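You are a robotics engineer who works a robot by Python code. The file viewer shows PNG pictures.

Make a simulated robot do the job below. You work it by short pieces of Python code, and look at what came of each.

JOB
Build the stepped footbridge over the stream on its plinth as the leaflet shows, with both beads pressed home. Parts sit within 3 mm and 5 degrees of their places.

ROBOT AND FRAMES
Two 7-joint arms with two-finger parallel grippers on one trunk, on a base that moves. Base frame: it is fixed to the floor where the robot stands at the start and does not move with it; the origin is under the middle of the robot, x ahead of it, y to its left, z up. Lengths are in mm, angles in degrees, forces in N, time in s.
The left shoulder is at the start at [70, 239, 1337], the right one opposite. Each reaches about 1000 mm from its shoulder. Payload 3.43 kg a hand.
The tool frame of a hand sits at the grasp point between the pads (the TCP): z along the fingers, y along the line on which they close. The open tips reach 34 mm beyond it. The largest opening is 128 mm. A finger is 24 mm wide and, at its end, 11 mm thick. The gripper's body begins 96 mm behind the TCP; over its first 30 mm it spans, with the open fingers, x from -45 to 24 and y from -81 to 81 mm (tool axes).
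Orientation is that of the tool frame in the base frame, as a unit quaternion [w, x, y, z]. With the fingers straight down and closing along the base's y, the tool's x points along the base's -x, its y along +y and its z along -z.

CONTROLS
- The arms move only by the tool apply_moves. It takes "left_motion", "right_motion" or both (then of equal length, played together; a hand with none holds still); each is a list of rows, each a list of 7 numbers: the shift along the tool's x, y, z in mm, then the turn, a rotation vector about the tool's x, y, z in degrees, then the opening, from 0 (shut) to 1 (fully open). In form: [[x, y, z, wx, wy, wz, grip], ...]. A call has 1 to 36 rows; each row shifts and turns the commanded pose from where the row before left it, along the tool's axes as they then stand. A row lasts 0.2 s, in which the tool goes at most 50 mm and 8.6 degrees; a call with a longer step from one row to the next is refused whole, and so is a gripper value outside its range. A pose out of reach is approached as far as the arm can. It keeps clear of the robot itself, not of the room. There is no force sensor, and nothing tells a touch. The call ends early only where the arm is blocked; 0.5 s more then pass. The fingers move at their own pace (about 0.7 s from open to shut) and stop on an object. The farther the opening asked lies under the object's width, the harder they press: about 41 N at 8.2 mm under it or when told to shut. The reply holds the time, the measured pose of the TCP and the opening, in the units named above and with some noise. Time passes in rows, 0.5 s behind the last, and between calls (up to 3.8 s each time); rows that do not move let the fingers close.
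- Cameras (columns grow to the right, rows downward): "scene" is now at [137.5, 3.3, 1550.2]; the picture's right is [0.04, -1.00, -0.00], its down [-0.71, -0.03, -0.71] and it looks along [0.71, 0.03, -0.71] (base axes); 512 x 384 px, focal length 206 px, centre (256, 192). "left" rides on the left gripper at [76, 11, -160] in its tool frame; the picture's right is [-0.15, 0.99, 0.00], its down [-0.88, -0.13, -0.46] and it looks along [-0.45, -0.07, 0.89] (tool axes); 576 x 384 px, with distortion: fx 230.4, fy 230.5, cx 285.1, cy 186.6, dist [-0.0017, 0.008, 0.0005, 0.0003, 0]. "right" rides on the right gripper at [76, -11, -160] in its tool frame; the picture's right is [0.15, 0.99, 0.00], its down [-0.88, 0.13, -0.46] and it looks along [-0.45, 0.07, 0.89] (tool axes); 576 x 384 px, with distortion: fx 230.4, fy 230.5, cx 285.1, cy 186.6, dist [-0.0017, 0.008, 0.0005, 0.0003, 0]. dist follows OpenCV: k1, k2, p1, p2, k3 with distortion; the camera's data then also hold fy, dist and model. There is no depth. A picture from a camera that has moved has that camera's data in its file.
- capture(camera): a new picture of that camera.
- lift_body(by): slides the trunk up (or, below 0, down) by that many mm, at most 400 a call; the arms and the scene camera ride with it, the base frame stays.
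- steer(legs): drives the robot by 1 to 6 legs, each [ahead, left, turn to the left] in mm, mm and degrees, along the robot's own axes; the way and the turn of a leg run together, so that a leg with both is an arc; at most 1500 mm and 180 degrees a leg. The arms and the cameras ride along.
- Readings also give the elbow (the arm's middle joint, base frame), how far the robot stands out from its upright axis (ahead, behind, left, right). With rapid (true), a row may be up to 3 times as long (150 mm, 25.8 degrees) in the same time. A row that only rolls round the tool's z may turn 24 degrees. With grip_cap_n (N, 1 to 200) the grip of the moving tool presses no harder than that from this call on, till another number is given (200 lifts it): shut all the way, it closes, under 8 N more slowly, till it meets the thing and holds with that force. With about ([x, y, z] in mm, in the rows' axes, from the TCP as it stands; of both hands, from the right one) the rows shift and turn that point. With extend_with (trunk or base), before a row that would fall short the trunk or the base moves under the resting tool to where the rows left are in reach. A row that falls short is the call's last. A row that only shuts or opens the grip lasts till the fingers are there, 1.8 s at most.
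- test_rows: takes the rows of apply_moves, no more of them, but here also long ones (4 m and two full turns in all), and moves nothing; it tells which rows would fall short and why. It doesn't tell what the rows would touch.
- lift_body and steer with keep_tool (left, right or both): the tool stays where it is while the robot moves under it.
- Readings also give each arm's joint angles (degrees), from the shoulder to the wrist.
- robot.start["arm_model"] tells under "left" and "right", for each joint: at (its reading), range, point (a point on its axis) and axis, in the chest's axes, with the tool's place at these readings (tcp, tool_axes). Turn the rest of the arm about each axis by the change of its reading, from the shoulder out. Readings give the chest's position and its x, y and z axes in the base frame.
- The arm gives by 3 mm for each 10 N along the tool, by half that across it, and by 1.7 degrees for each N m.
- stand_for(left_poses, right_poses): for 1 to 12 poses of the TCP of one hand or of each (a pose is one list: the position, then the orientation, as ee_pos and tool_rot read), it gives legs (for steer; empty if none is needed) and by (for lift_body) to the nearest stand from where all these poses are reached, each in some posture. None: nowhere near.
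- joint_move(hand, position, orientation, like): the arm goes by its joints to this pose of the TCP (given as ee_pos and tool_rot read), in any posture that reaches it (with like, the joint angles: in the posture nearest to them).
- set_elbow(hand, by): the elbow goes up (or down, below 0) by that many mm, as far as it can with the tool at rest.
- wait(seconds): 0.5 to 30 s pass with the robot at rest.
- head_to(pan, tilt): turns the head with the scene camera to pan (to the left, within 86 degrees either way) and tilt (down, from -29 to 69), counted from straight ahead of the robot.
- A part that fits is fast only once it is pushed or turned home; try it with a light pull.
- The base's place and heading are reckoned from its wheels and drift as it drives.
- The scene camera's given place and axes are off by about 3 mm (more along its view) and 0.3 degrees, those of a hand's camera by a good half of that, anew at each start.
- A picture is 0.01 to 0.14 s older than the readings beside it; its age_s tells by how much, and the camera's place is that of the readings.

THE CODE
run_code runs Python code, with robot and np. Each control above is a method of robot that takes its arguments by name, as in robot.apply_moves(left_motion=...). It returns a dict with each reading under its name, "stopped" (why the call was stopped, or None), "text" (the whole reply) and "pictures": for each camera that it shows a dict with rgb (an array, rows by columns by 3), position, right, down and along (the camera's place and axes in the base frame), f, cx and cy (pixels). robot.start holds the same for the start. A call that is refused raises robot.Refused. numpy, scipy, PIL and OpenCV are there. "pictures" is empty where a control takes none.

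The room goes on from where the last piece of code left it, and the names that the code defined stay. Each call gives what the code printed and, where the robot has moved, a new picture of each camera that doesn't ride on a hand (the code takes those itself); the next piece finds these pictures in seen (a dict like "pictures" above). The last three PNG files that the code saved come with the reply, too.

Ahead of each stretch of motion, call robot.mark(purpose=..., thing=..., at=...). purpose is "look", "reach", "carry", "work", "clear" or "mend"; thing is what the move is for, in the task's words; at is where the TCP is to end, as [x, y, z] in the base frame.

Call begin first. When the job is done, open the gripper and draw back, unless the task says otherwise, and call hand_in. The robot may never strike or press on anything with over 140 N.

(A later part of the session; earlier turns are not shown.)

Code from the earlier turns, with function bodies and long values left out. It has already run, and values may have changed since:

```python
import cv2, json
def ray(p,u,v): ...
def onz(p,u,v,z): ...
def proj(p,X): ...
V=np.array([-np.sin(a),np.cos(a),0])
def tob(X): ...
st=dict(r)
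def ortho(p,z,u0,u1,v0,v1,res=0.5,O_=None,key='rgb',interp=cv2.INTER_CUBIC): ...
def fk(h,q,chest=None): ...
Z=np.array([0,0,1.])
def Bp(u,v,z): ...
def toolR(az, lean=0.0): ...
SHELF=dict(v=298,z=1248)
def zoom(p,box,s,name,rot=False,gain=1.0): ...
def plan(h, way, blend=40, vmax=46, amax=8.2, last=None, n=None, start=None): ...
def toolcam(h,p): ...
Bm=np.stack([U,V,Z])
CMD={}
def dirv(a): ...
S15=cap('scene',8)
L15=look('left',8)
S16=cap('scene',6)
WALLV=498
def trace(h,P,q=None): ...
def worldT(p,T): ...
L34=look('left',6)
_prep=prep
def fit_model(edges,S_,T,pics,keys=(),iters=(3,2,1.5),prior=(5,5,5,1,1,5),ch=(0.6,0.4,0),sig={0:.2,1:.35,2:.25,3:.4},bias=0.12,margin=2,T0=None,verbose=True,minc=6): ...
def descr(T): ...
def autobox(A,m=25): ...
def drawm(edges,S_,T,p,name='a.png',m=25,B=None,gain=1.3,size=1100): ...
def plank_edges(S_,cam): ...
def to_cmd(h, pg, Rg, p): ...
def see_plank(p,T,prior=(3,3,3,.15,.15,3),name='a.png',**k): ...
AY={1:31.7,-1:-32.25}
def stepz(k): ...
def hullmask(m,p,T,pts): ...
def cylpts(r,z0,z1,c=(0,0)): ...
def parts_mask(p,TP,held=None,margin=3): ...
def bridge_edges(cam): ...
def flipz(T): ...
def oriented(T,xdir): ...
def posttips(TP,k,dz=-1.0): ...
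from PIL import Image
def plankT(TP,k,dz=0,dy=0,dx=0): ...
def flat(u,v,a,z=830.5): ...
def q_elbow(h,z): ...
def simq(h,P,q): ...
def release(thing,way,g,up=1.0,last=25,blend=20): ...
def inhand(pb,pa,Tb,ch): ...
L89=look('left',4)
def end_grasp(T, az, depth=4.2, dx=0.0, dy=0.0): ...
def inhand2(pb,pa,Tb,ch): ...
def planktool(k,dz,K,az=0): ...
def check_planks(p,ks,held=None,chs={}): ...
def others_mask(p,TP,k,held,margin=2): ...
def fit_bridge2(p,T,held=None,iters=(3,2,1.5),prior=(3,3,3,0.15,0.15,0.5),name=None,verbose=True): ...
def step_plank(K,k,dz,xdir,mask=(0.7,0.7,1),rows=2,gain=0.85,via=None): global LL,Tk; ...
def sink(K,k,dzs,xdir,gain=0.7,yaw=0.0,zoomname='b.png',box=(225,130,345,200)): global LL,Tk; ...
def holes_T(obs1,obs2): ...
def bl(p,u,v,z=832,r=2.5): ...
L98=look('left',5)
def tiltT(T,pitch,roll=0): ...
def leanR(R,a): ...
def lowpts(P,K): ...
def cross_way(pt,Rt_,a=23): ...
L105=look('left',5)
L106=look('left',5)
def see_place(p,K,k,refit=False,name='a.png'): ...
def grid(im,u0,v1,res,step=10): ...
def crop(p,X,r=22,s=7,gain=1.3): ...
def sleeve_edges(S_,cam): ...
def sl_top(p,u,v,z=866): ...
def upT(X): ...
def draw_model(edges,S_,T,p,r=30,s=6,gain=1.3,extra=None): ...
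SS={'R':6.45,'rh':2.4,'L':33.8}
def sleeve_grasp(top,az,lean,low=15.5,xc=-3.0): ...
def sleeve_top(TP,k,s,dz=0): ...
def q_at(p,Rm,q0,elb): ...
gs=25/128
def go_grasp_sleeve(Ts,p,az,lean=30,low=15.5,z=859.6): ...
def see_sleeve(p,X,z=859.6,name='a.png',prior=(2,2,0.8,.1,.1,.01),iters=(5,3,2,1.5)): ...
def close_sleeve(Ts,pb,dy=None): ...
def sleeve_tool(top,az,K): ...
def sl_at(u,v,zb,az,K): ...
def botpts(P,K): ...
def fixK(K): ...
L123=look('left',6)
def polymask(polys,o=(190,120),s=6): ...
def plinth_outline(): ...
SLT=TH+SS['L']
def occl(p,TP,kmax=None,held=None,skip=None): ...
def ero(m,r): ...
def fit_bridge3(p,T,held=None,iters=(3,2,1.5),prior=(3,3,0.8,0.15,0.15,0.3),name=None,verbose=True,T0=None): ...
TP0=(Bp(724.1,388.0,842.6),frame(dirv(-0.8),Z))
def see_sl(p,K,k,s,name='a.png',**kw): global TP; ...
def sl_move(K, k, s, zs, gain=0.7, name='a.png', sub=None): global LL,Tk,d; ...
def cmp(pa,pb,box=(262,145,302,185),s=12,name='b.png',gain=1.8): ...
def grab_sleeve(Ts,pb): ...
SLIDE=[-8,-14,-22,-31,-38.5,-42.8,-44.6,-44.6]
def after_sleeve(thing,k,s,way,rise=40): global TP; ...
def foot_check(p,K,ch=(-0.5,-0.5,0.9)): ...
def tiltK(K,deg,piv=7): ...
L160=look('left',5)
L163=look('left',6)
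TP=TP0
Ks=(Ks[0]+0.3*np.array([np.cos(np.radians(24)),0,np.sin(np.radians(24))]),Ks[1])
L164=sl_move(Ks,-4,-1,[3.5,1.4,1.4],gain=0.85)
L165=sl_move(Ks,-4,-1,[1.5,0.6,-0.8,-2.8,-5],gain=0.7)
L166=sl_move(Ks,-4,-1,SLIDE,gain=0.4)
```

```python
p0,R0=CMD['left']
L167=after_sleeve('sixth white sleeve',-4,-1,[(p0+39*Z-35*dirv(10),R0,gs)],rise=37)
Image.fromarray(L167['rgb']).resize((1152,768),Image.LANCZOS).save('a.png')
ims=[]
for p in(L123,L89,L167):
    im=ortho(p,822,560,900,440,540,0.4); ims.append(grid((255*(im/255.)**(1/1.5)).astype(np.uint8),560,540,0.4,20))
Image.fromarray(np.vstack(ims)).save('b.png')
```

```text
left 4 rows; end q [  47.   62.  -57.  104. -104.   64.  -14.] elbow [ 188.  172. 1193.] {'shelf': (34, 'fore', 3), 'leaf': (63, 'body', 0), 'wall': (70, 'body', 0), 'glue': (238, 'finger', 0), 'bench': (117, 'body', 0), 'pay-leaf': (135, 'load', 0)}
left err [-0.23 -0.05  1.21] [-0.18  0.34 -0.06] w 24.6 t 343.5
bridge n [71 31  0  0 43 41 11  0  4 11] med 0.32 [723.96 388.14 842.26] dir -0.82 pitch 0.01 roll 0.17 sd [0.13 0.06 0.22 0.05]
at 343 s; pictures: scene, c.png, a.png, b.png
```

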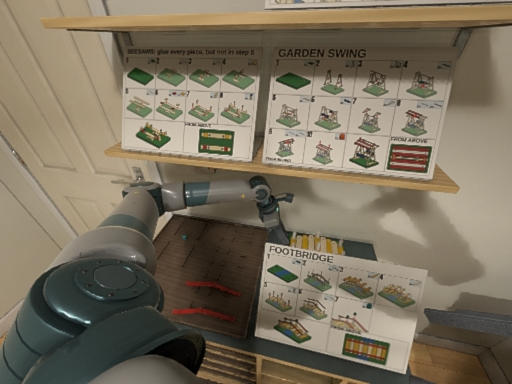

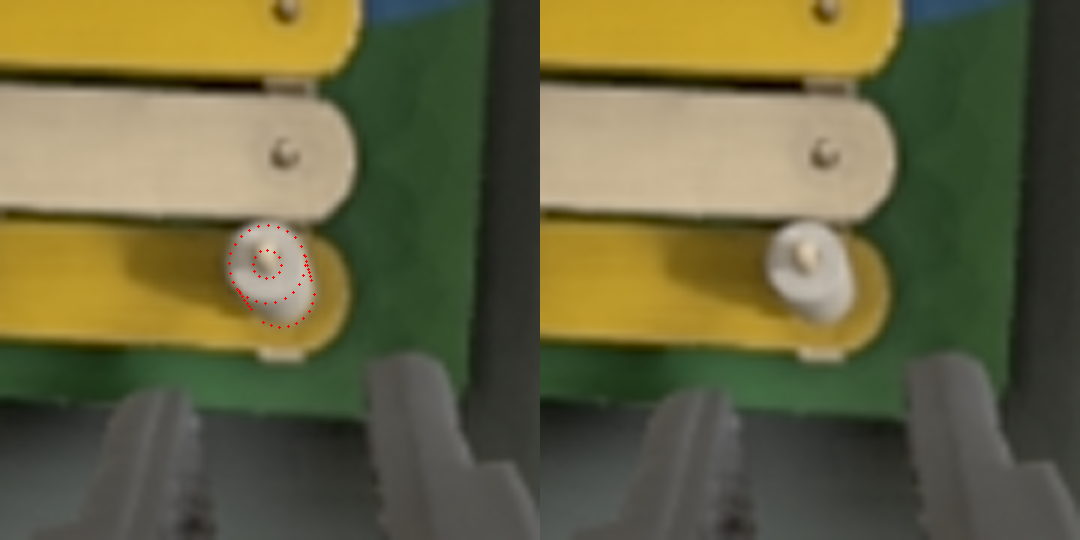

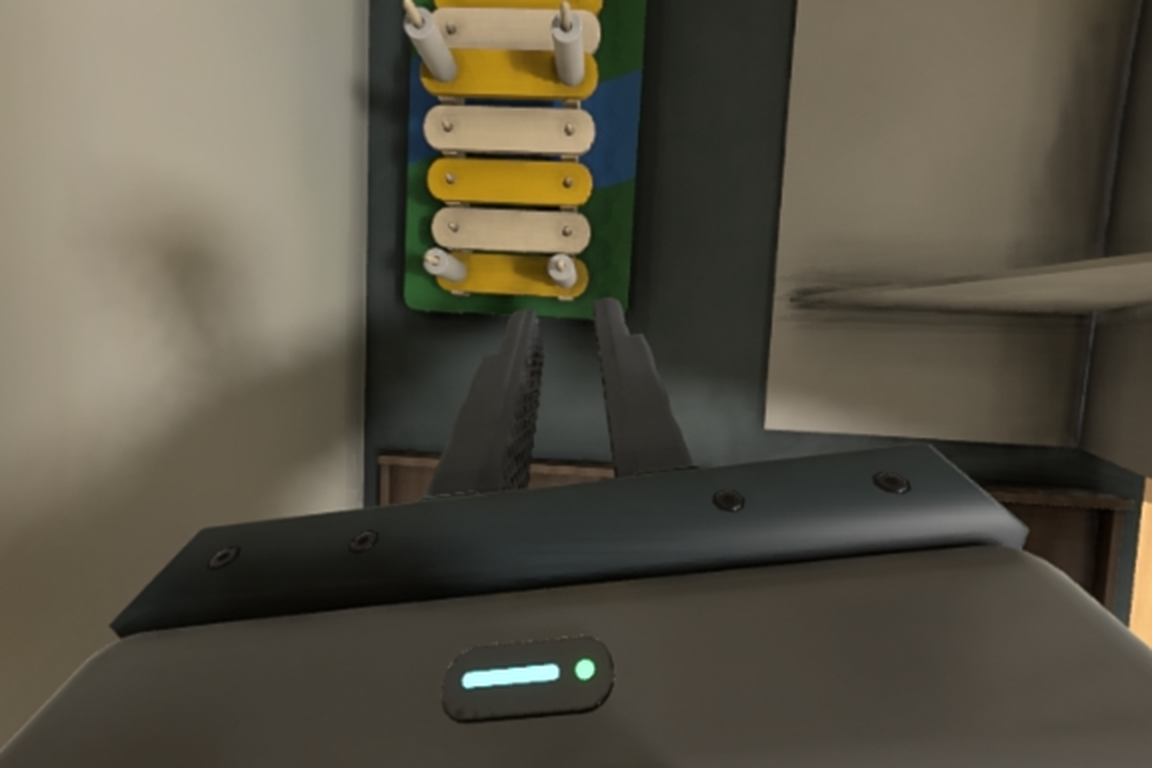

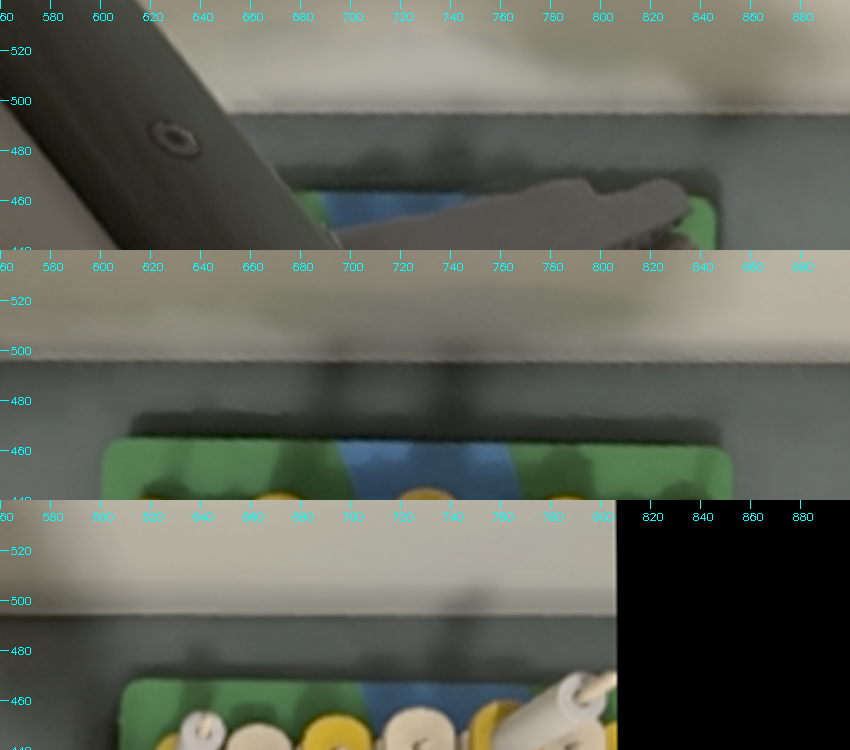

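```python
names=['R9','R10','R11','R12','R13','R14','R15','R32','R33']
ims=[cv2.resize(globals()[n]['rgb'],(432,288),interpolation=cv2.INTER_AREA) for n in names]
Image.fromarray(np.vstack([np.hstack(ims[i:i+3]) for i in(0,3,6)])).save('a.png')
names2=['L9','L10','L11','L12','L15','L32','L33','S15','S16']
ims=[cv2.resize(globals()[n]['rgb'],(432,288),interpolation=cv2.INTER_AREA) for n in names2]
Image.fromarray(np.vstack([np.hstack(ims[i:i+3]) for i in(0,3,6)])).save('b.png')
for n in names+names2: 
    p=globals()[n]; print(n,p.get('t'),tob(p['tcp']) if 'tcp' in p else None,p.get('w'))
```

```text
R9 24.1 [ 135.5   60.2 1023.2] 98.8
R10 25.9 [ 135.2   60.2 1023.4] 98.8
R11 26.9 [ 134.5   59.4 1023.5] 98.8
R12 31.0 [426.9 284.7 927. ] 112.5
R13 32.6 [383.1 312.8 877.1] 112.5
R14 35.8 [370.8 254.7 930. ] 98.6
R15 43.0 [ 905.5  -84.8 1097.6] 98.6
R32 72.4 [ 680.2   40.9 1155.5] 98.6
R33 74.5 [ 680.9   39.7 1155.4] 98.6
L9 24.1 [  37.4   60.6 1080. ] 26.2
L10 25.9 [  85.8   57.7 1029.1] 15.8
L11 26.9 [  85.8   58.5 1029.1] 2.7
L12 31.0 [  86.    58.2 1028.8] 2.7
L15 43.0 [ 393.6  181.4 1003.8] 2.7
L32 72.4 [ 596.7   87.8 1208.2] 25.5
L33 74.5 [ 638.7   63.8 1162.4] 2.6
S15 None None None
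S16 None None None
at 343 s; pictures: a.png, b.png
```

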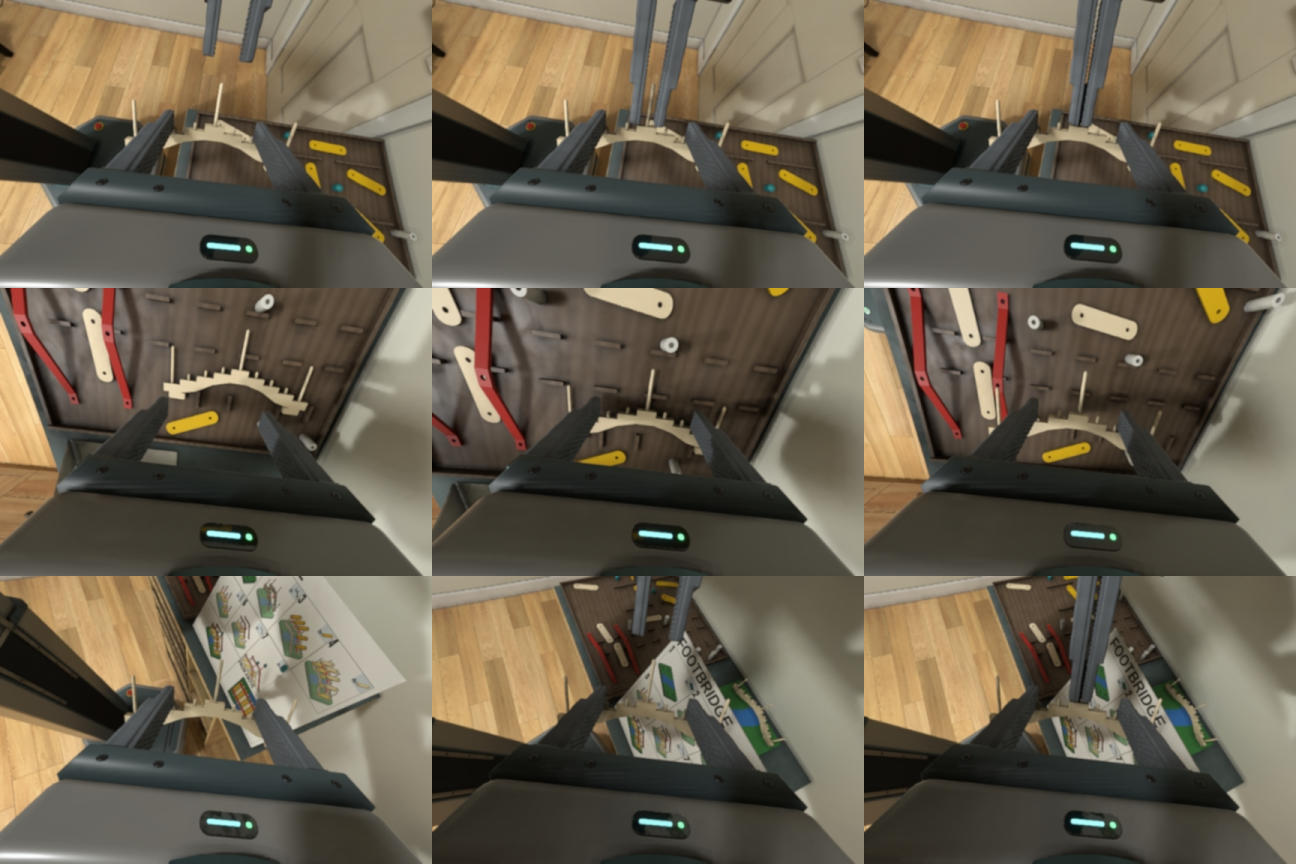

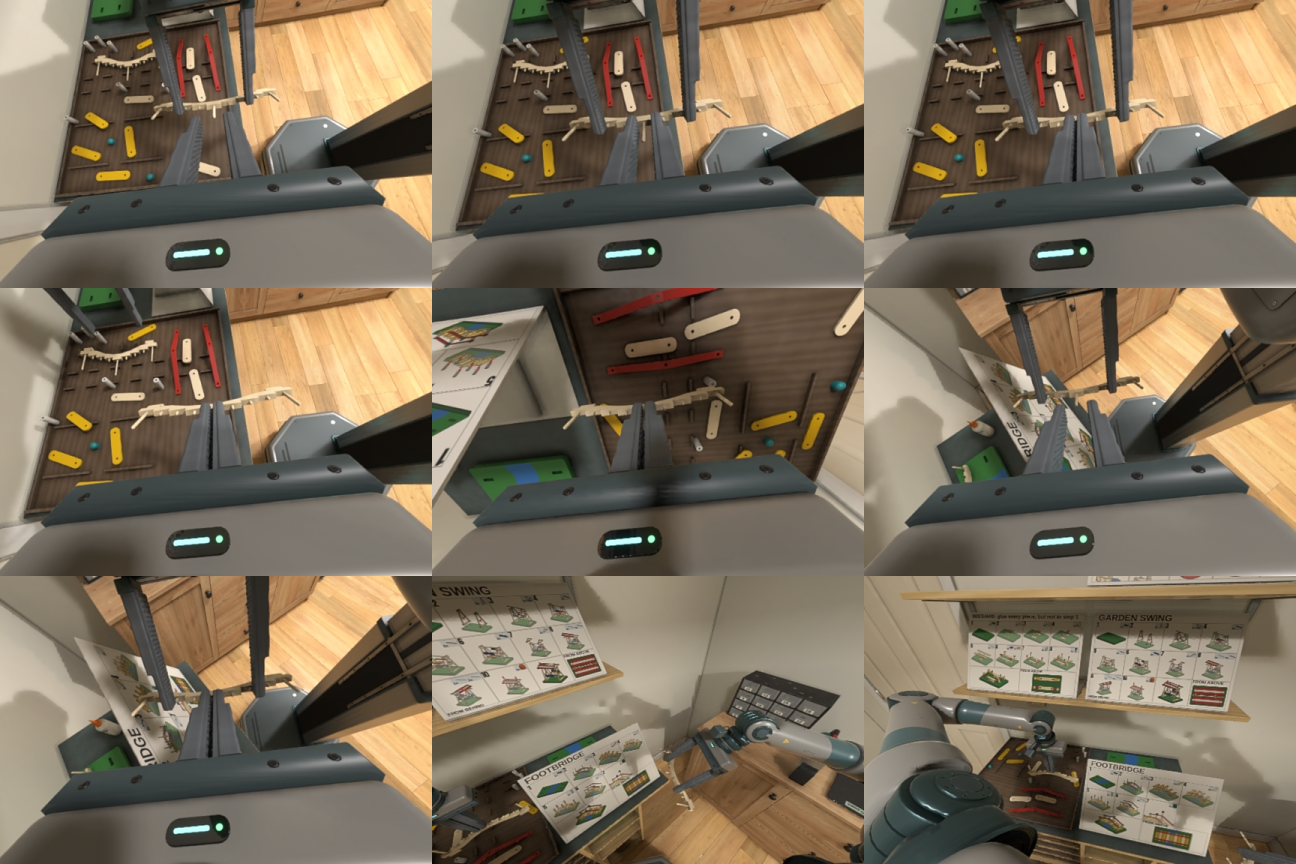

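```python
names=[k for k,v in globals().items() if callable(v) and not k.startswith('_') and getattr(v,'__module__',None) in (None,'__main__','builtins',globals().get('__name__'))]
Image.fromarray(np.vstack([np.hstack([L105['rgb'],L106['rgb']]),np.hstack([L98['rgb'],L160['rgb']]),np.hstack([L15['rgb'],L34['rgb']])])).save('a.png')
Image.fromarray(cv2.resize(L167['rgb'],None,fx=2,fy=2,interpolation=cv2.INTER_CUBIC)).save('b.png')
import os
print([f for f in os.listdir('.') if f.endswith('png')])
```

```text
['left0.png', 'a.png', 'c.png', 'right0.png', 'scene0.png', 'b.png']
at 343 s; pictures: a.png, b.png
```

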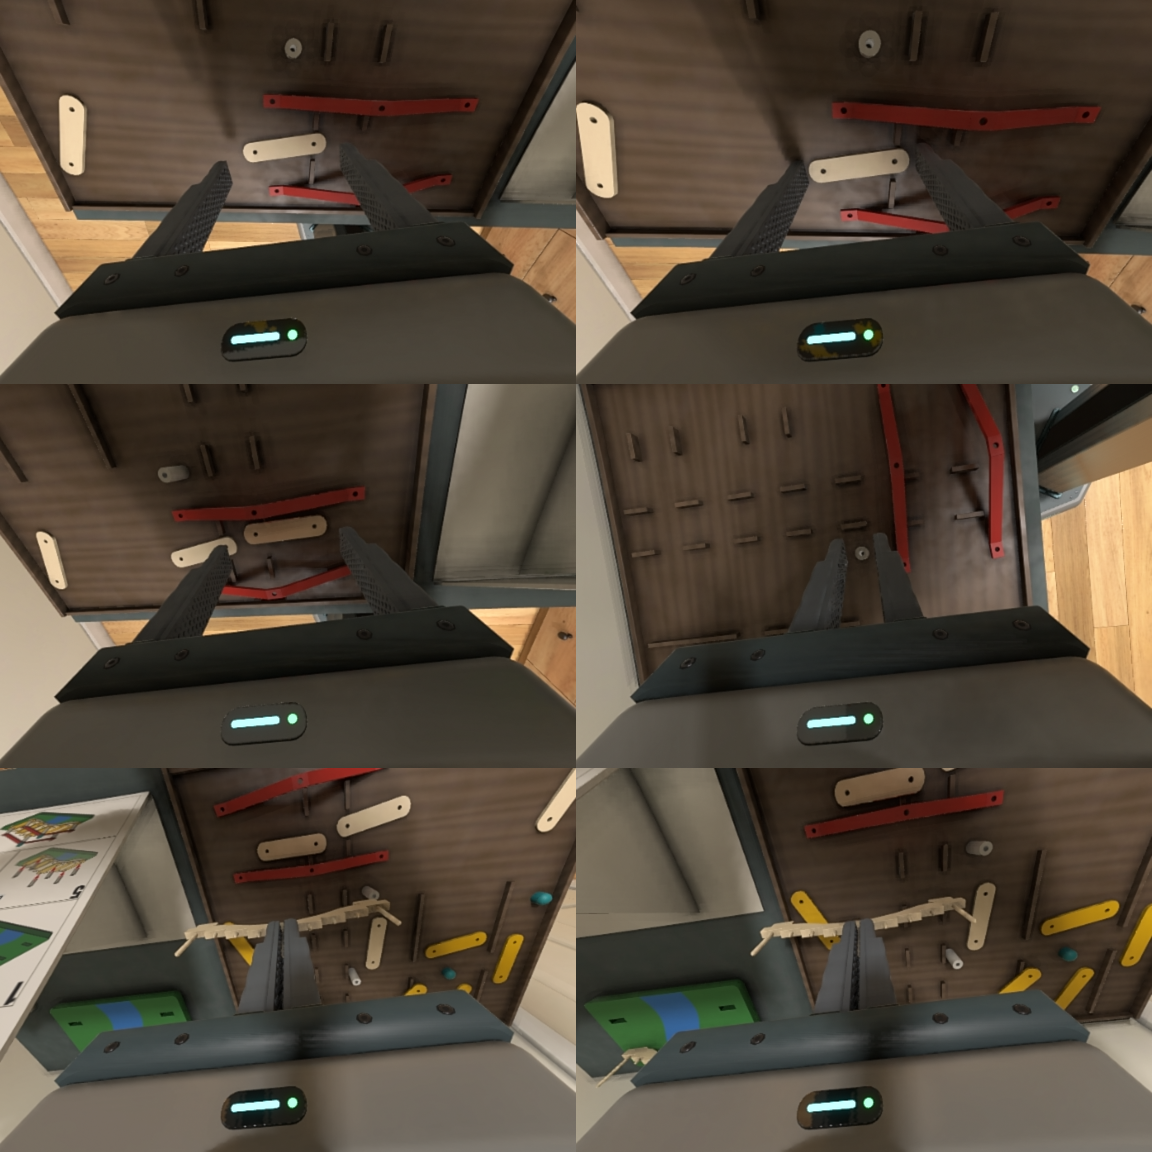

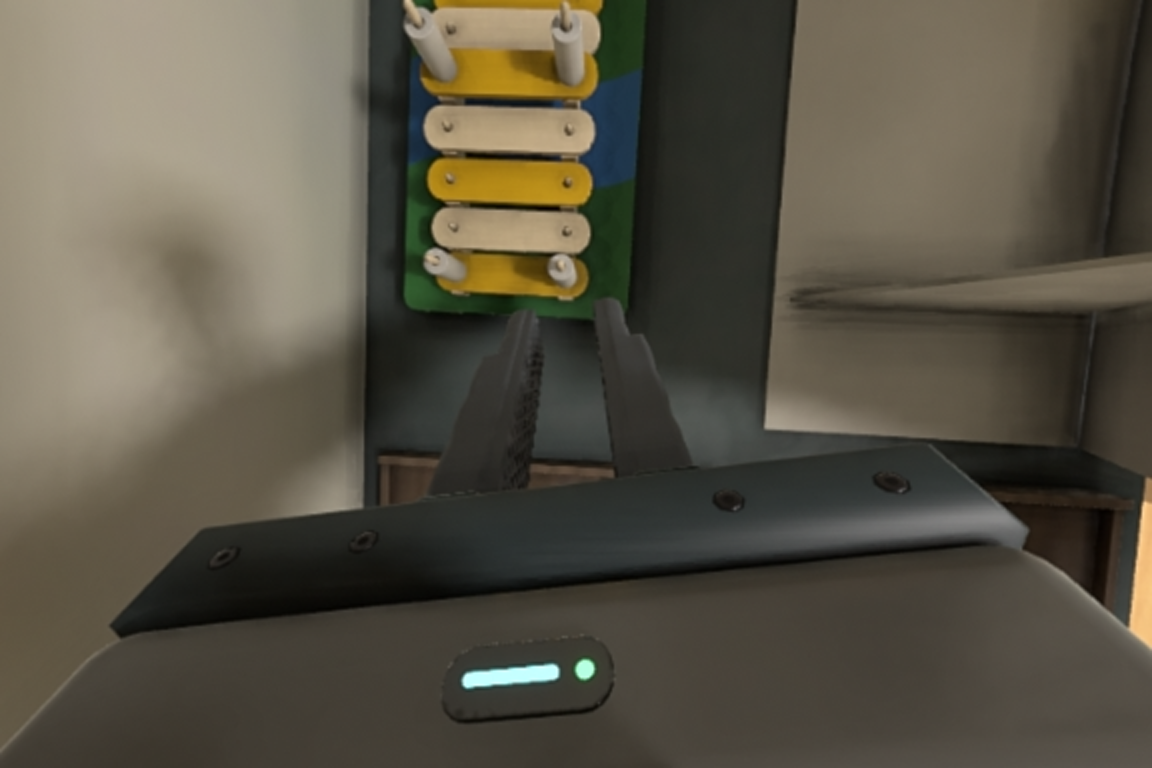

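```python
tc=toolcam('left',L167)
for nm,px in dict(a=(203/2,528/2),b=(932/2,445/2),c=(112/2,625/2),d=(1027/2,531/2),e=(1010/2,548/2),f_=(120/2,642/2),g=(0,748/2),h=(575,680/2)).items():
    o=tc['position']; d_=ray(tc,*px)
    d_=d_[1] if isinstance(d_,tuple) else d_
    print(nm,[ (x,(o+d_*(x-o[0])/d_[0]).round(1)) for x in(20,24,30,35)])
Image.fromarray(np.hstack([cv2.resize(S15['rgb'],None,fx=1.5,fy=1.5,interpolation=cv2.INTER_CUBIC),cv2.resize(S16['rgb'],None,fx=1.5,fy=1.5,interpolation=cv2.INTER_CUBIC)])).save('a.png')
sc=robot.capture(camera='scene')['pictures']['scene']
Image.fromarray(cv2.resize(sc['rgb'],None,fx=2.5,fy=2.5,interpolation=cv2.INTER_CUBIC)).save('b.png')
print(WALLV,SHELF)
```

```text
a [(20, array([ 20. , -68.7, -95.2])), (24, array([ 24. , -63. , -99.8])), (30, array([  30. ,  -54.4, -106.9])), (35, array([  35. ,  -47.3, -112.7]))]
b [(20, array([ 20. ,  65. , -95.4])), (24, array([  24. ,   61.1, -100. ])), (30, array([  30. ,   55.2, -107. ])), (35, array([  35. ,   50.3, -112.9]))]
c [(20, array([  20. ,  -68.4, -114.6])), (24, array([  24. ,  -62.7, -117.9])), (30, array([  30. ,  -54.2, -122.8])), (35, array([  35. ,  -47.1, -126.9]))]
d [(20, array([  20. ,   64.2, -114.5])), (24, array([  24. ,   60.3, -117.8])), (30, array([  30. ,   54.5, -122.7])), (35, array([  35. ,   49.7, -126.8]))]
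e [(20, array([  20. ,   60.1, -116.8])), (24, array([  24. ,   56.6, -120. ])), (30, array([  30. ,   51.2, -124.7])), (35, array([  35. ,   46.8, -128.6]))]
f_ [(20, array([  20. ,  -64.2, -117.6])), (24, array([  24. ,  -58.8, -120.7])), (30, array([  30. ,  -50.8, -125.3])), (35, array([  35. ,  -44. , -129.2]))]
g [(20, array([  20. ,  -67.4, -129.9])), (24, array([  24. ,  -61.8, -132.1])), (30, array([  30. ,  -53.3, -135.4])), (35, array([  35. ,  -46.3, -138.1]))]
h [(20, array([  20. ,   59.7, -132.7])), (24, array([  24. ,   56.2, -134.7])), (30, array([  30. ,   50.9, -137.6])), (35, array([  35. ,   46.4, -140.1]))]
498 {'v': 280, 'z': 1252}
at 343 s; pictures: a.png, b.png
```

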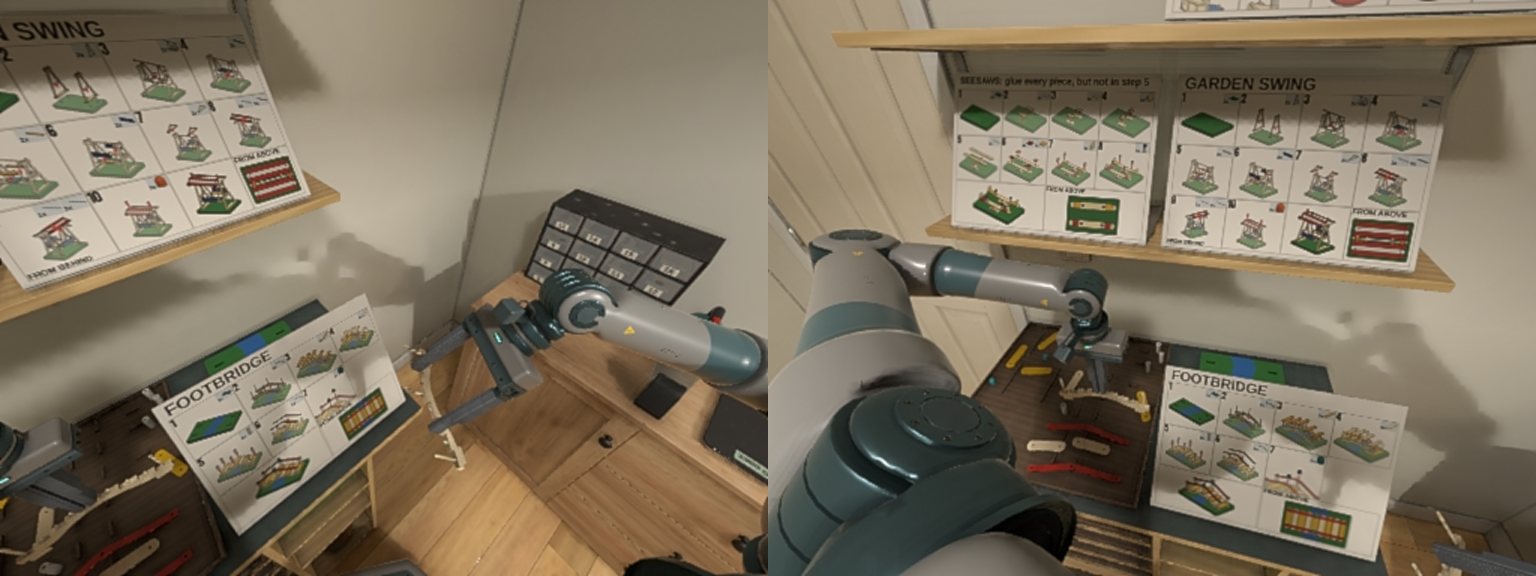

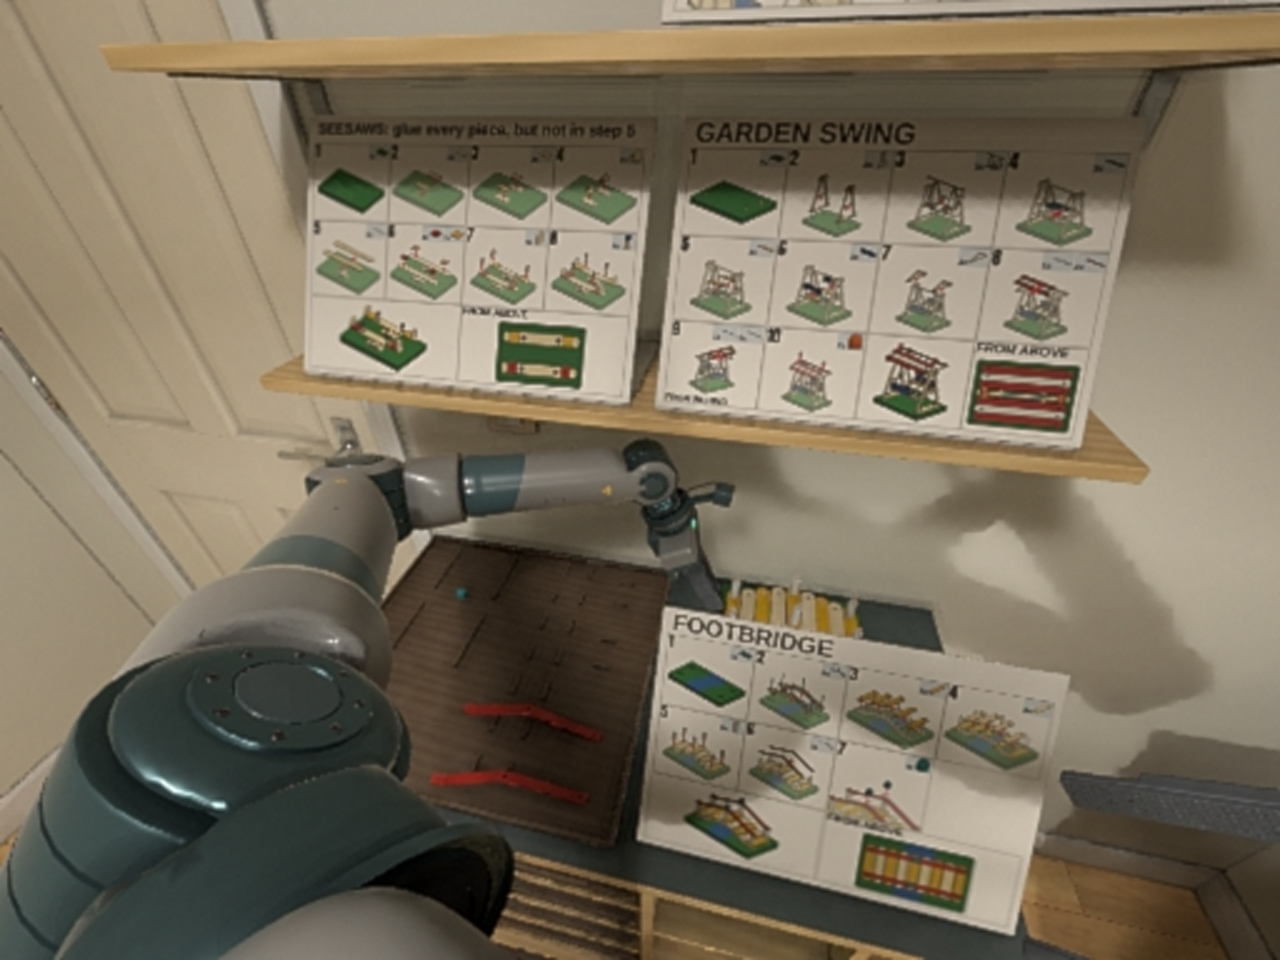

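```python
zoom(L106,(245,85,535,145),5,'a.png',gain=1.6)
zoom(L106,(255,185,495,245),6,'b.png',gain=1.6)
zoom(L160,(290,0,450,195),6,'c.png',gain=1.6)
```

```text
at 343 s; pictures: a.png, b.png, c.png
```

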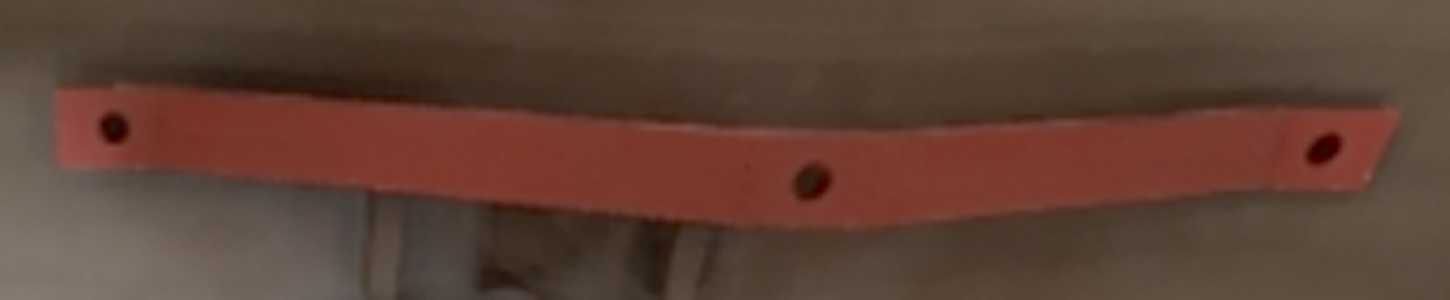

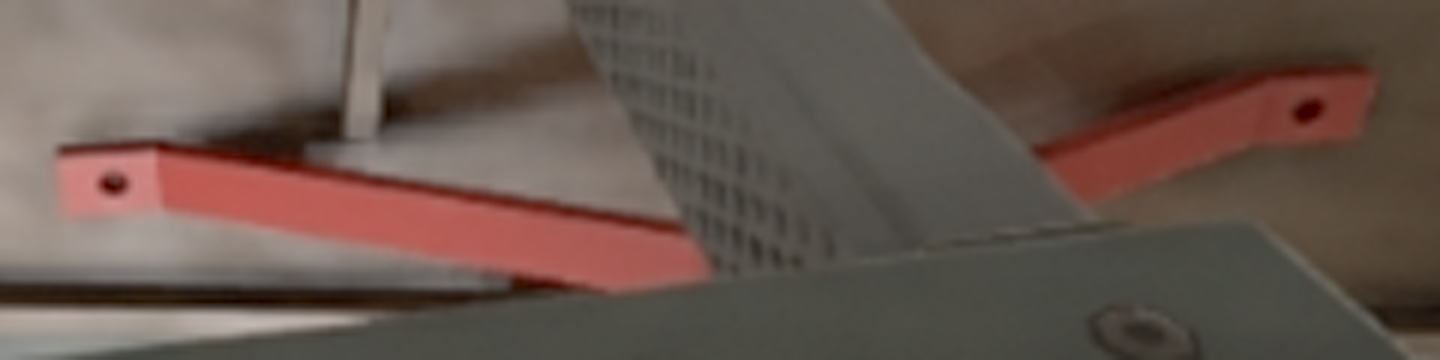

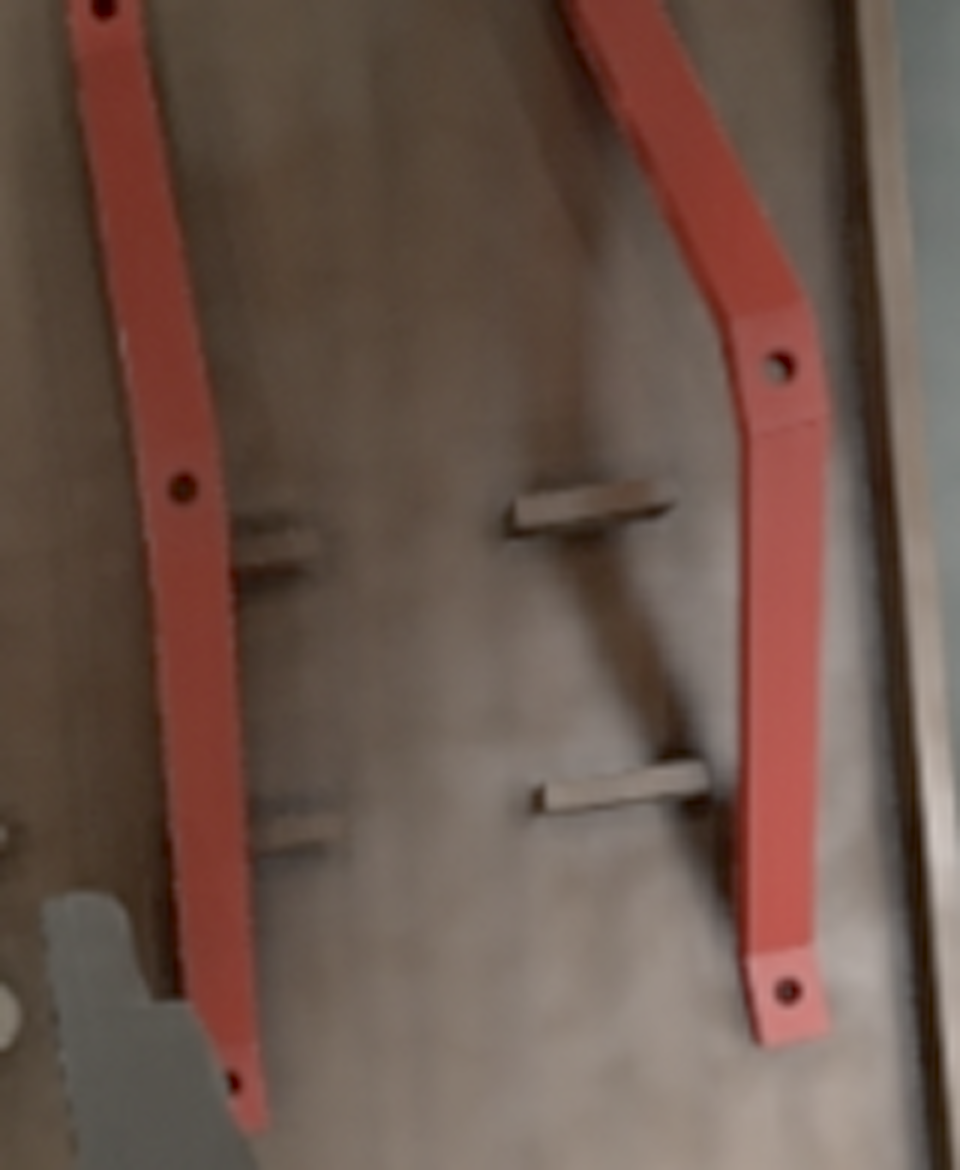

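```python
RS=dict(W=6.0,a=8.0,b=88.0,c=104.0,H=32.0,t=4.0,rh=2.3,hx=96.0)
def rail_z(S_,x):
    return -S_['H']*np.clip((np.abs(x)-S_['a'])/(S_['b']-S_['a']),0,1)
def rail_edges(S_,cam):
    E=[]; W,a,b,c,H,t=[S_[k] for k in('W','a','b','c','H','t')]
    segs=[((-c,-H),(-b,-H),4),((-b,-H),(-a,0),18),((-a,0),(a,0),4),((a,0),(b,-H),18),((b,-H),(c,-H),4)]
    for s in(-1,1):
        face=s*cam[1]>6.0; N=np.array([0,s,0.])
        for (x0,z0),(x1,z1),n in segs:
            Tg=np.array([x1-x0,0,z1-z0]); Tg/=np.linalg.norm(Tg)
            for f_ in (np.arange(n)+0.5)/n:
                X=np.array([x0+f_*(x1-x0),s*W,z0+f_*(z1-z0)])
                thin=s*cam[1]<25
                E.append((X,Tg,N,0 if not face else (4 if thin else 1)))
                E.append((X-[0,0,t],Tg,N,3 if (face and not thin) else -1))
        for y in(-0.6,-0.2,0.2,0.6):
            E.append((np.array([s*c,y*W,-H]),np.array([0,1.,0]),np.array([s,0,0.]),0 if s*cam[0]<104 else 1))
    for x,z in((-S_['hx'],-H),(0,0),(S_['hx'],-H)):
        for an in np.radians(np.arange(0,360,30)):
            N=np.array([np.cos(an),np.sin(an),0]); E.append((np.array([x,0,z])+S_['rh']*N,np.array([-N[1],N[0],0]),-N,2))
    return [np.array([e[i] for e in E]) for i in range(4)]
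RCH=(1.0,-1.0,0.0); RSG={0:.2,1:.8,2:.25,3:.8,4:.4}
R1T=flat(354,146,0,863); R2T=flat(357,54,4,863)
def holepx(p,T,S_=RS): return proj(p,np.array([[-96,0,-32],[0,0,0],[96,0,-32.]])@T[1].T+T[0])
print(holepx(L106,R1T),[(245+115/5,85+128/5),(245+812/5,85+181/5),(245+1323/5,85+148/5)])
for px,z in(((245+115/5-.4,85+128/5-.4),830),((245+812/5-.4,85+181/5-.4),862),((245+1323/5-.4,85+148/5-.4),830)): print(tob(onz(L106,*px,z)))
for px,z in(((255+113/6-.4,185+182/6-.4),830),((255+1309/6-.4,185+110/6-.4),830)): print(tob(onz(L106,*px,z)))
for px,z in(((290+779/6-.4,367/6-.4),862),((290+788/6-.4,992/6-.4),830),((290+183/6-.4,487/6-.4),862),((290+103/6-.4,6/6-.4),830)): print(tob(onz(L160,*px,z)))
```

```text
[[267.1 114.2]
 [406.2 125.1]
 [508.8 117.8]] [(268.0, 110.6), (407.4, 121.2), (509.6, 114.6)]
[258.4 148.9 830. ]
[354.3 148.6 862. ]
[449.9 148.6 830. ]
[262.2  49.1 830. ]
[453.6  66.4 830. ]
[358.9  55.8 862. ]
[262.6  47.1 830. ]
[355.  147.5 862. ]
[451.5 147.5 830. ]
at 343 s; pictures: none, as the robot has not moved
```

```python
def _p(p,ch): return _prep(p,ch)
res=[]
for nm,T0_ in(('L106',flat(354.2,148.6,0,862)),('L105',flat(354.2,148.6,0,862)),('L98',flat(354.2,148.6,0,862)),('L160',flat(355,147.5,0,862)),('L160',flat(358.7,55.8,5.1,862)),('L34',flat(354.2,148,0,862))):
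    p=globals()[nm]; S_=dict(RS)
    T=fit_model(rail_edges,S_,T0_,[p],('W','c','rh','a','b'),prior=(5,5,3,0.5,0.5,3),ch=RCH,sig=RSG,iters=(4,3,2,1.5),minc=4)
    print(nm,descr(T),{k:round(v,2) for k,v in S_.items()})
    res.append((p,S_,T))
drawm(rail_edges,res[0][1],res[0][2],L106,'a.png',m=10,size=1400)
drawm(rail_edges,res[4][1],res[4][2],L160,'b.png',m=10,size=1100)
```

```text
fit n [188] med 0.39 sd [0.08 0.06 0.15 0.12 0.06 0.02 0.04 0.1  0.04 0.71 0.7 ]
L106 [354.04 148.55 861.96] dir -0.16 pitch 0.05 roll 0.19 {'W': np.float64(5.92), 'a': np.float64(7.84), 'b': np.float64(87.94), 'c': np.float64(104.99), 'H': 32.0, 't': 4.0, 'rh': np.float64(2.23), 'hx': 96.0}
fit n [188] med 0.3 sd [0.1  0.07 0.23 0.15 0.08 0.03 0.04 0.12 0.05 1.21 1.1 ]
L105 [354.74 149.13 862.17] dir -0.12 pitch 0.08 roll 0.10 {'W': np.float64(5.89), 'a': np.float64(8.6), 'b': np.float64(87.49), 'c': np.float64(104.83), 'H': 32.0, 't': 4.0, 'rh': np.float64(2.16), 'hx': 96.0}
fit n [188] med 0.34 sd [0.1  0.09 0.24 0.17 0.09 0.03 0.05 0.13 0.05 1.06 0.97]
L98 [353.72 147.61 862.37] dir -0.24 pitch -0.14 roll 0.03 {'W': np.float64(5.93), 'a': np.float64(8.3), 'b': np.float64(87.82), 'c': np.float64(104.85), 'H': 32.0, 't': 4.0, 'rh': np.float64(2.05), 'hx': 96.0}
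fit n [128] med 0.2 sd [1.05 0.37 2.82 0.22 0.48 0.09 0.09 3.   0.07 1.34 1.95]
L160 [354.64 147.59 862.11] dir -0.14 pitch 0.04 roll -0.05 {'W': np.float64(5.96), 'a': np.float64(9.0), 'b': np.float64(88.22), 'c': np.float64(103.99), 'H': 32.0, 't': 4.0, 'rh': np.float64(2.24), 'hx': 96.0}
fit n [130] med 0.43 sd [0.28 0.49 0.85 0.31 0.48 0.33 0.07 0.16 0.06 0.53 0.61]
L160 [358.52  56.07 862.49] dir 4.93 pitch -0.21 roll -0.42 {'W': np.float64(5.67), 'a': np.float64(8.32), 'b': np.float64(87.91), 'c': np.float64(104.82), 'H': 32.0, 't': 4.0, 'rh': np.float64(2.28), 'hx': 96.0}
fit n [140] med 0.3 sd [0.1  0.05 0.3  0.12 0.09 0.02 0.03 0.13 0.05 2.06 1.96]
L34 [353.81 146.56 861.28] dir -0.25 pitch 0.18 roll 0.06 {'W': np.float64(5.99), 'a': np.float64(5.52), 'b': np.float64(86.05), 'c': np.float64(105.06), 'H': 32.0, 't': 4.0, 'rh': np.float64(2.18), 'hx': 96.0}
at 343 s; pictures: a.png, b.png
```

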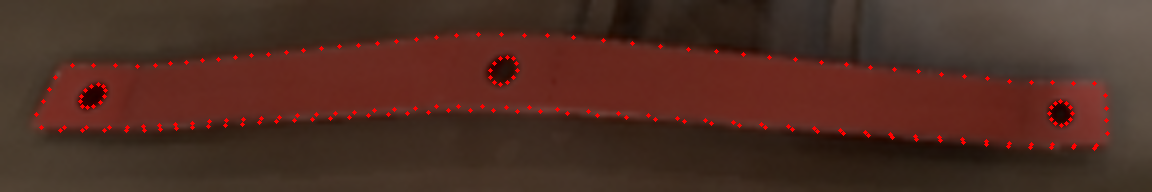

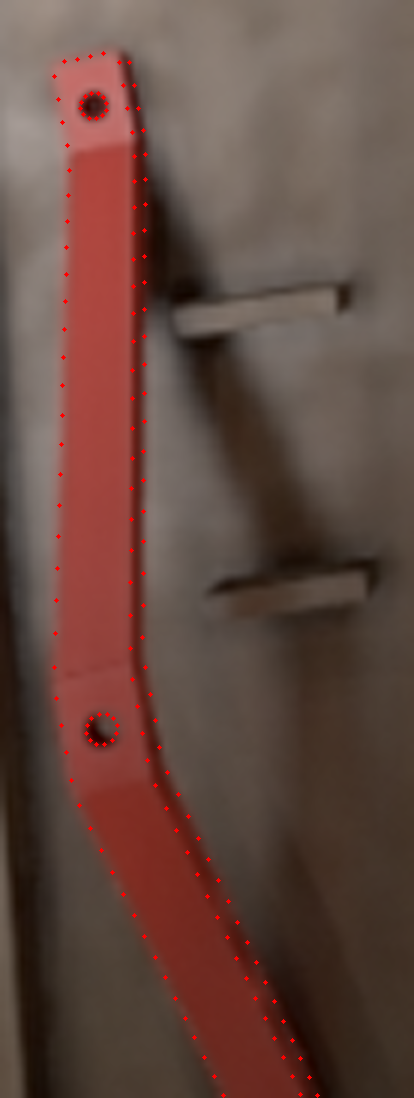

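```python
RS.update(W=5.97,a=8.0,b=88.0,c=105.0,rh=2.23,t=4.0)
def spheres(h,q,chest=None):
    t,Rt,pts,axs=fk(h,q,chest)
    sp=[]
    e3=pts[2]+axs[2]*((pts[3]-pts[2])@axs[2]); e5=pts[4]+axs[4]*((pts[3]-pts[4])@axs[4])
    for s in np.linspace(0.2,1,9): sp.append((pts[1]+(e3-pts[1])*s,58,'upper'))
    sp.append((pts[3],62,'elbow'))
    for s in np.linspace(0,0.9,10): sp.append((e5+(pts[5]-e5)*s,50-12*s,'fore'))
    for s in(-12,12): sp.append((pts[5]+s*axs[5],38,'wrist'))
    for zz in(-200,-170): sp.append((t+Rt@np.array([0,0,zz]),42,'flange'))
    for yy in(-BODY+10,-35,0,35,BODY-10):
        for xx in(-35,14):
            for zz in(-106,-140): sp.append((t+Rt@np.array([xx,yy,zz]),10,'body'))
    sp.append((t+Rt@np.array([82,11 if h=='left' else -11,-172]),32,'cam'))
    return sp
BODY=68
def rail_grasp(T,lean=22,xc=-22,depth=7.5):
    x=Bm@T[1][:,0]; az=np.degrees(np.arctan2(x[1],x[0])); R_=toolR(az,lean)
    c=T[0]+T[1]@np.array([xc,0,rail_z(RS,xc)])
    return c-(34-depth)*R_[:,2],R_
def railT(TP,s,dz=0.0): return TP[0]+TP[1]@np.array([0,AY[s],stepz(0)+SLT+4.0+dz]),TP[1]
print(SLT,descr(TP),descr(TP0))
R1T=flat(354.4,147.8,-0.15,862); R2T=flat(358.5,56.1,4.95,862)
pg,Rg=rail_grasp(R1T); print(tob(pg))
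P=plan('left',[(Bp(470,312,940),toolR(5,24),gs),(Bp(380,205,935),toolR(0,22),gs),(pg+38*Z,Rg,gs)],blend=60,last=12)
q=trace('left',P)
pe,Re=rail_grasp(railT(TP0,1,15)); print(tob(pe))
P2=plan('left',[(pg,Rg,0),(pg+45*Z,Rg,0),(Bp(345,290,940),Rg,0),(Bp(450,370,960),Re,0),(Bp(640,388,970),Re,0),(pe-25*V,Re,0),(pe,Re,0)],blend=30,last=12,start=P[-1][:2])
q=trace('left',P2,q)
```

```text
38.5 [723.96 388.14 842.26] dir -0.82 pitch 0.01 roll 0.17 [724.1 388.  842.6] dir -0.80 pitch 0.00 roll 0.00
[322.5 147.9 881. ]
0 [565. 343. 948.] [  45.   64.  -57.  106. -103.   63.  -16.]  [ 172.  164. 1200.] {'shelf': (33, 'fore')}
1 [530. 332. 945.] [  42.   69.  -57.  107. -100.   60.  -20.]  [ 144.  148. 1216.] {'shelf': (31, 'fore')}
2 [490. 315. 942.] [ 39.  75. -57. 110. -97.  56. -25.]  [ 114.  128. 1240.] {'shelf': (30, 'fore')}
3 [454. 290. 939.] [ 36.  81. -59. 113. -95.  51. -28.]  [  89.  108. 1268.] {'shelf': (35, 'fore')}
4 [424. 258. 937.] [ 33.  86. -61. 118. -94.  46. -31.]  [  69.   89. 1298.] {'shelf': (47, 'fore')}
5 [396. 225. 935.] [ 30.  92. -64. 121. -94.  41. -32.]  [  55.   71. 1329.] {}
6 [367. 193. 930.] [ 28.  97. -68. 124. -95.  35. -35.]  [  45.   54. 1359.] {}
7 [344. 169. 925.] [ 26. 100. -72. 126. -95.  29. -37.]  [  41.   44. 1379.] {}
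8 [330. 156. 921.] [ 25. 102. -74. 127. -96.  26. -38.]  [  39.   38. 1390.] {}
9 [322. 148. 919.] [ 24. 103. -76. 127. -96.  24. -39.]  [  39.   36. 1395.] {}
[692.6 420.1 963.1]
0 [322. 148. 899.] [ 23. 100. -77. 125. -98.  23. -38.]  [  40.   43. 1380.] {}
1 [325. 163. 925.] [ 25. 102. -74. 126. -92.  27. -42.]  [  39.   36. 1393.] {}
2 [332. 207. 932.] [ 28.  99. -70. 120. -84.  33. -48.]  [  41.   45. 1375.] {}
3 [339. 252. 936.] [ 31.  95. -66. 114. -80.  40. -51.]  [  47.   58. 1351.] {'shelf': (45, 'fore')}
4 [354. 294. 941.] [ 34.  91. -63. 108. -80.  47. -52.]  [  58.   76. 1323.] {'shelf': (21, 'fore')}
5 [388. 323. 948.] [ 38.  85. -60. 104. -83.  54. -48.]  [  76.   97. 1293.] {'shelf': (9, 'fore')}
6 [424. 350. 955.] [ 42.  79. -59. 101. -85.  59. -46.]  [ 100.  121. 1266.] {'shelf': (1, 'fore')}
7 [464. 370. 960.] [ 46.  73. -59.  98. -88.  64. -43.]  [ 129.  144. 1244.] {'shelf': (0, 'fore')}
8 [509. 376. 963.] [ 49.  68. -59.  97. -92.  66. -38.]  [ 158.  163. 1227.] {'shelf': (5, 'fore'), 'wall': (56, 'body')}
9 [554. 380. 965.] [ 52.  63. -60.  96. -95.  69. -34.]  [ 190.  182. 1213.] {'shelf': (10, 'fore'), 'wall': (51, 'body')}
10 [600. 384. 968.] [ 55.  57. -61.  94. -97.  70. -31.]  [ 226.  198. 1202.] {'shelf': (15, 'fore'), 'wall': (47, 'body')}
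11 [645. 389. 968.] [ 57.  52. -62.  91. -99.  72. -28.]  [ 265.  213. 1193.] {'shelf': (21, 'fore'), 'wall': (42, 'body')}
12 [678. 396. 965.] [  59.   48.  -63.   87. -101.   72.  -28.]  [ 297.  222. 1187.] {'shelf': (25, 'elbow'), 'wall': (35, 'body')}
13 [693. 408. 963.] [  60.   45.  -63.   83. -101.   72.  -29.]  [ 316.  227. 1186.] {'shelf': (23, 'elbow'), 'wall': (23, 'body')}
14 [693. 420. 963.] [  60.   44.  -63.   80. -100.   73.  -31.]  [ 323.  229. 1187.] {'shelf': (21, 'elbow'), 'wall': (11, 'body')}
at 343 s; pictures: none, as the robot has not moved
```

```python
print(tob(fk('left',st['left_joint angles'])[2][3]))
def carry_way(pg,Rg,pe,Re,s=1):
    return [(pg+40*Z,Rg,0),(Bp(350,270,922),Rg,0),(Bp(440,345,935),Re,0),(Bp(520,375,958),Re,0),(Bp(650,388,970),Re,0),(pe-s*25*V+3*Z,Re,0)]
for lean in(22,26):
  pg,Rg=rail_grasp(R1T,lean);pe,Re=rail_grasp(railT(TP0,1,15),lean)
  P=plan('left',[(Bp(470,312,940),toolR(5,24),gs),(Bp(380,205,935),toolR(0,lean),gs),(pg+38*Z,Rg,gs)],blend=60,last=12)
  P2=plan('left',[(pg,Rg,0)]+carry_way(pg,Rg,pe,Re)+[(pe,Re,0)],blend=30,last=12,start=P[-1][:2])
  for dz in(0,-30,-60):
    q0=q_elbow('left',dz) if dz else np.array(st['left_joint angles'])
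    print('lean',lean,'dz',dz); 
    try:
        r_=simq('left',P,q0); q1=r_[0] if isinstance(r_,tuple) else r_; simq('left',P2,q1)
    except Exception as e: print(e)
```

```text
[ 187.9  172.2 1192.9]
lean 22 dz 0
[ 24. 103. -76. 127. -96.  24. -39.] [  39.   36. 1395.] {'shelf': (30, 'fore', 2), 'leaf': (74, 'body', 1), 'wall': (95, 'body', 0), 'glue': (289, 'finger', 0), 'bench': (127, 'body', 9)}
[  61.   44.  -63.   80. -100.   72.  -31.] [ 322.  229. 1189.] {'shelf': (9, 'fore', 8), 'leaf': (122, 'body', 9), 'wall': (11, 'body', 14), 'glue': (172, 'finger', 13), 'bench': (108, 'body', 0)}
lean 22 dz -30
[ -21.   28.   44.  127. -115.  114.  -63.] [ 169. -147.  983.] {'shelf': (44, 'wrist', 0), 'leaf': (74, 'body', 1), 'wall': (95, 'body', 0), 'glue': (289, 'finger', 0), 'bench': (30, 'fore', 0)}
[  40.   19.   -6.   80. -140.  106.  -50.] [ 445.  153. 1047.] {'shelf': (20, 'wrist', 11), 'leaf': (21, 'fore', 13), 'wall': (11, 'body', 14), 'glue': (172, 'finger', 13), 'bench': (54, 'fore', 3)}
lean 22 dz -60
[ -21.   28.   44.  127. -115.  114.  -63.] [ 169. -147.  983.] {'shelf': (44, 'wrist', 0), 'leaf': (74, 'body', 1), 'wall': (95, 'body', 0), 'glue': (289, 'finger', 0), 'bench': (30, 'fore', 0)}
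[  40.   19.   -6.   80. -140.  106.  -50.] [ 445.  153. 1047.] {'shelf': (20, 'wrist', 11), 'leaf': (21, 'fore', 13), 'wall': (11, 'body', 14), 'glue': (172, 'finger', 13), 'bench': (54, 'fore', 3)}
lean 26 dz 0
[ 24. 103. -78. 125. -83.  20. -54.] [  38.   33. 1398.] {'shelf': (31, 'fore', 1), 'leaf': (74, 'body', 1), 'wall': (95, 'body', 0), 'glue': (289, 'finger', 0), 'bench': (121, 'body', 9)}
[ 60.  46. -65.  81. -96.  67. -33.] [ 308.  227. 1191.] {'shelf': (9, 'fore', 8), 'leaf': (122, 'body', 9), 'wall': (11, 'body', 14), 'glue': (173, 'finger', 13), 'bench': (102, 'body', 0)}
lean 26 dz -30
[ -20.   26.   46.  125. -113.  114.  -66.] [ 179. -152.  976.] {'shelf': (44, 'wrist', 0), 'leaf': (74, 'body', 1), 'wall': (95, 'body', 0), 'glue': (289, 'finger', 0), 'bench': (29, 'fore', 3)}
[  39.   18.   -2.   81. -139.  105.  -52.] [ 442.  146. 1039.] {'shelf': (26, 'wrist', 11), 'leaf': (23, 'fore', 13), 'wall': (11, 'body', 14), 'glue': (173, 'finger', 13), 'bench': (47, 'fore', 4)}
lean 26 dz -60
[ -20.   26.   46.  125. -113.  114.  -66.] [ 179. -152.  976.] {'shelf': (44, 'wrist', 0), 'leaf': (74, 'body', 1), 'wall': (95, 'body', 0), 'glue': (289, 'finger', 0), 'bench': (29, 'fore', 3)}
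[  39.   18.   -2.   81. -139.  105.  -52.] [ 442.  146. 1039.] {'shelf': (26, 'wrist', 11), 'leaf': (23, 'fore', 13), 'wall': (11, 'body', 14), 'glue': (173, 'finger', 13), 'bench': (47, 'fore', 4)}
at 343 s; pictures: none, as the robot has not moved
```

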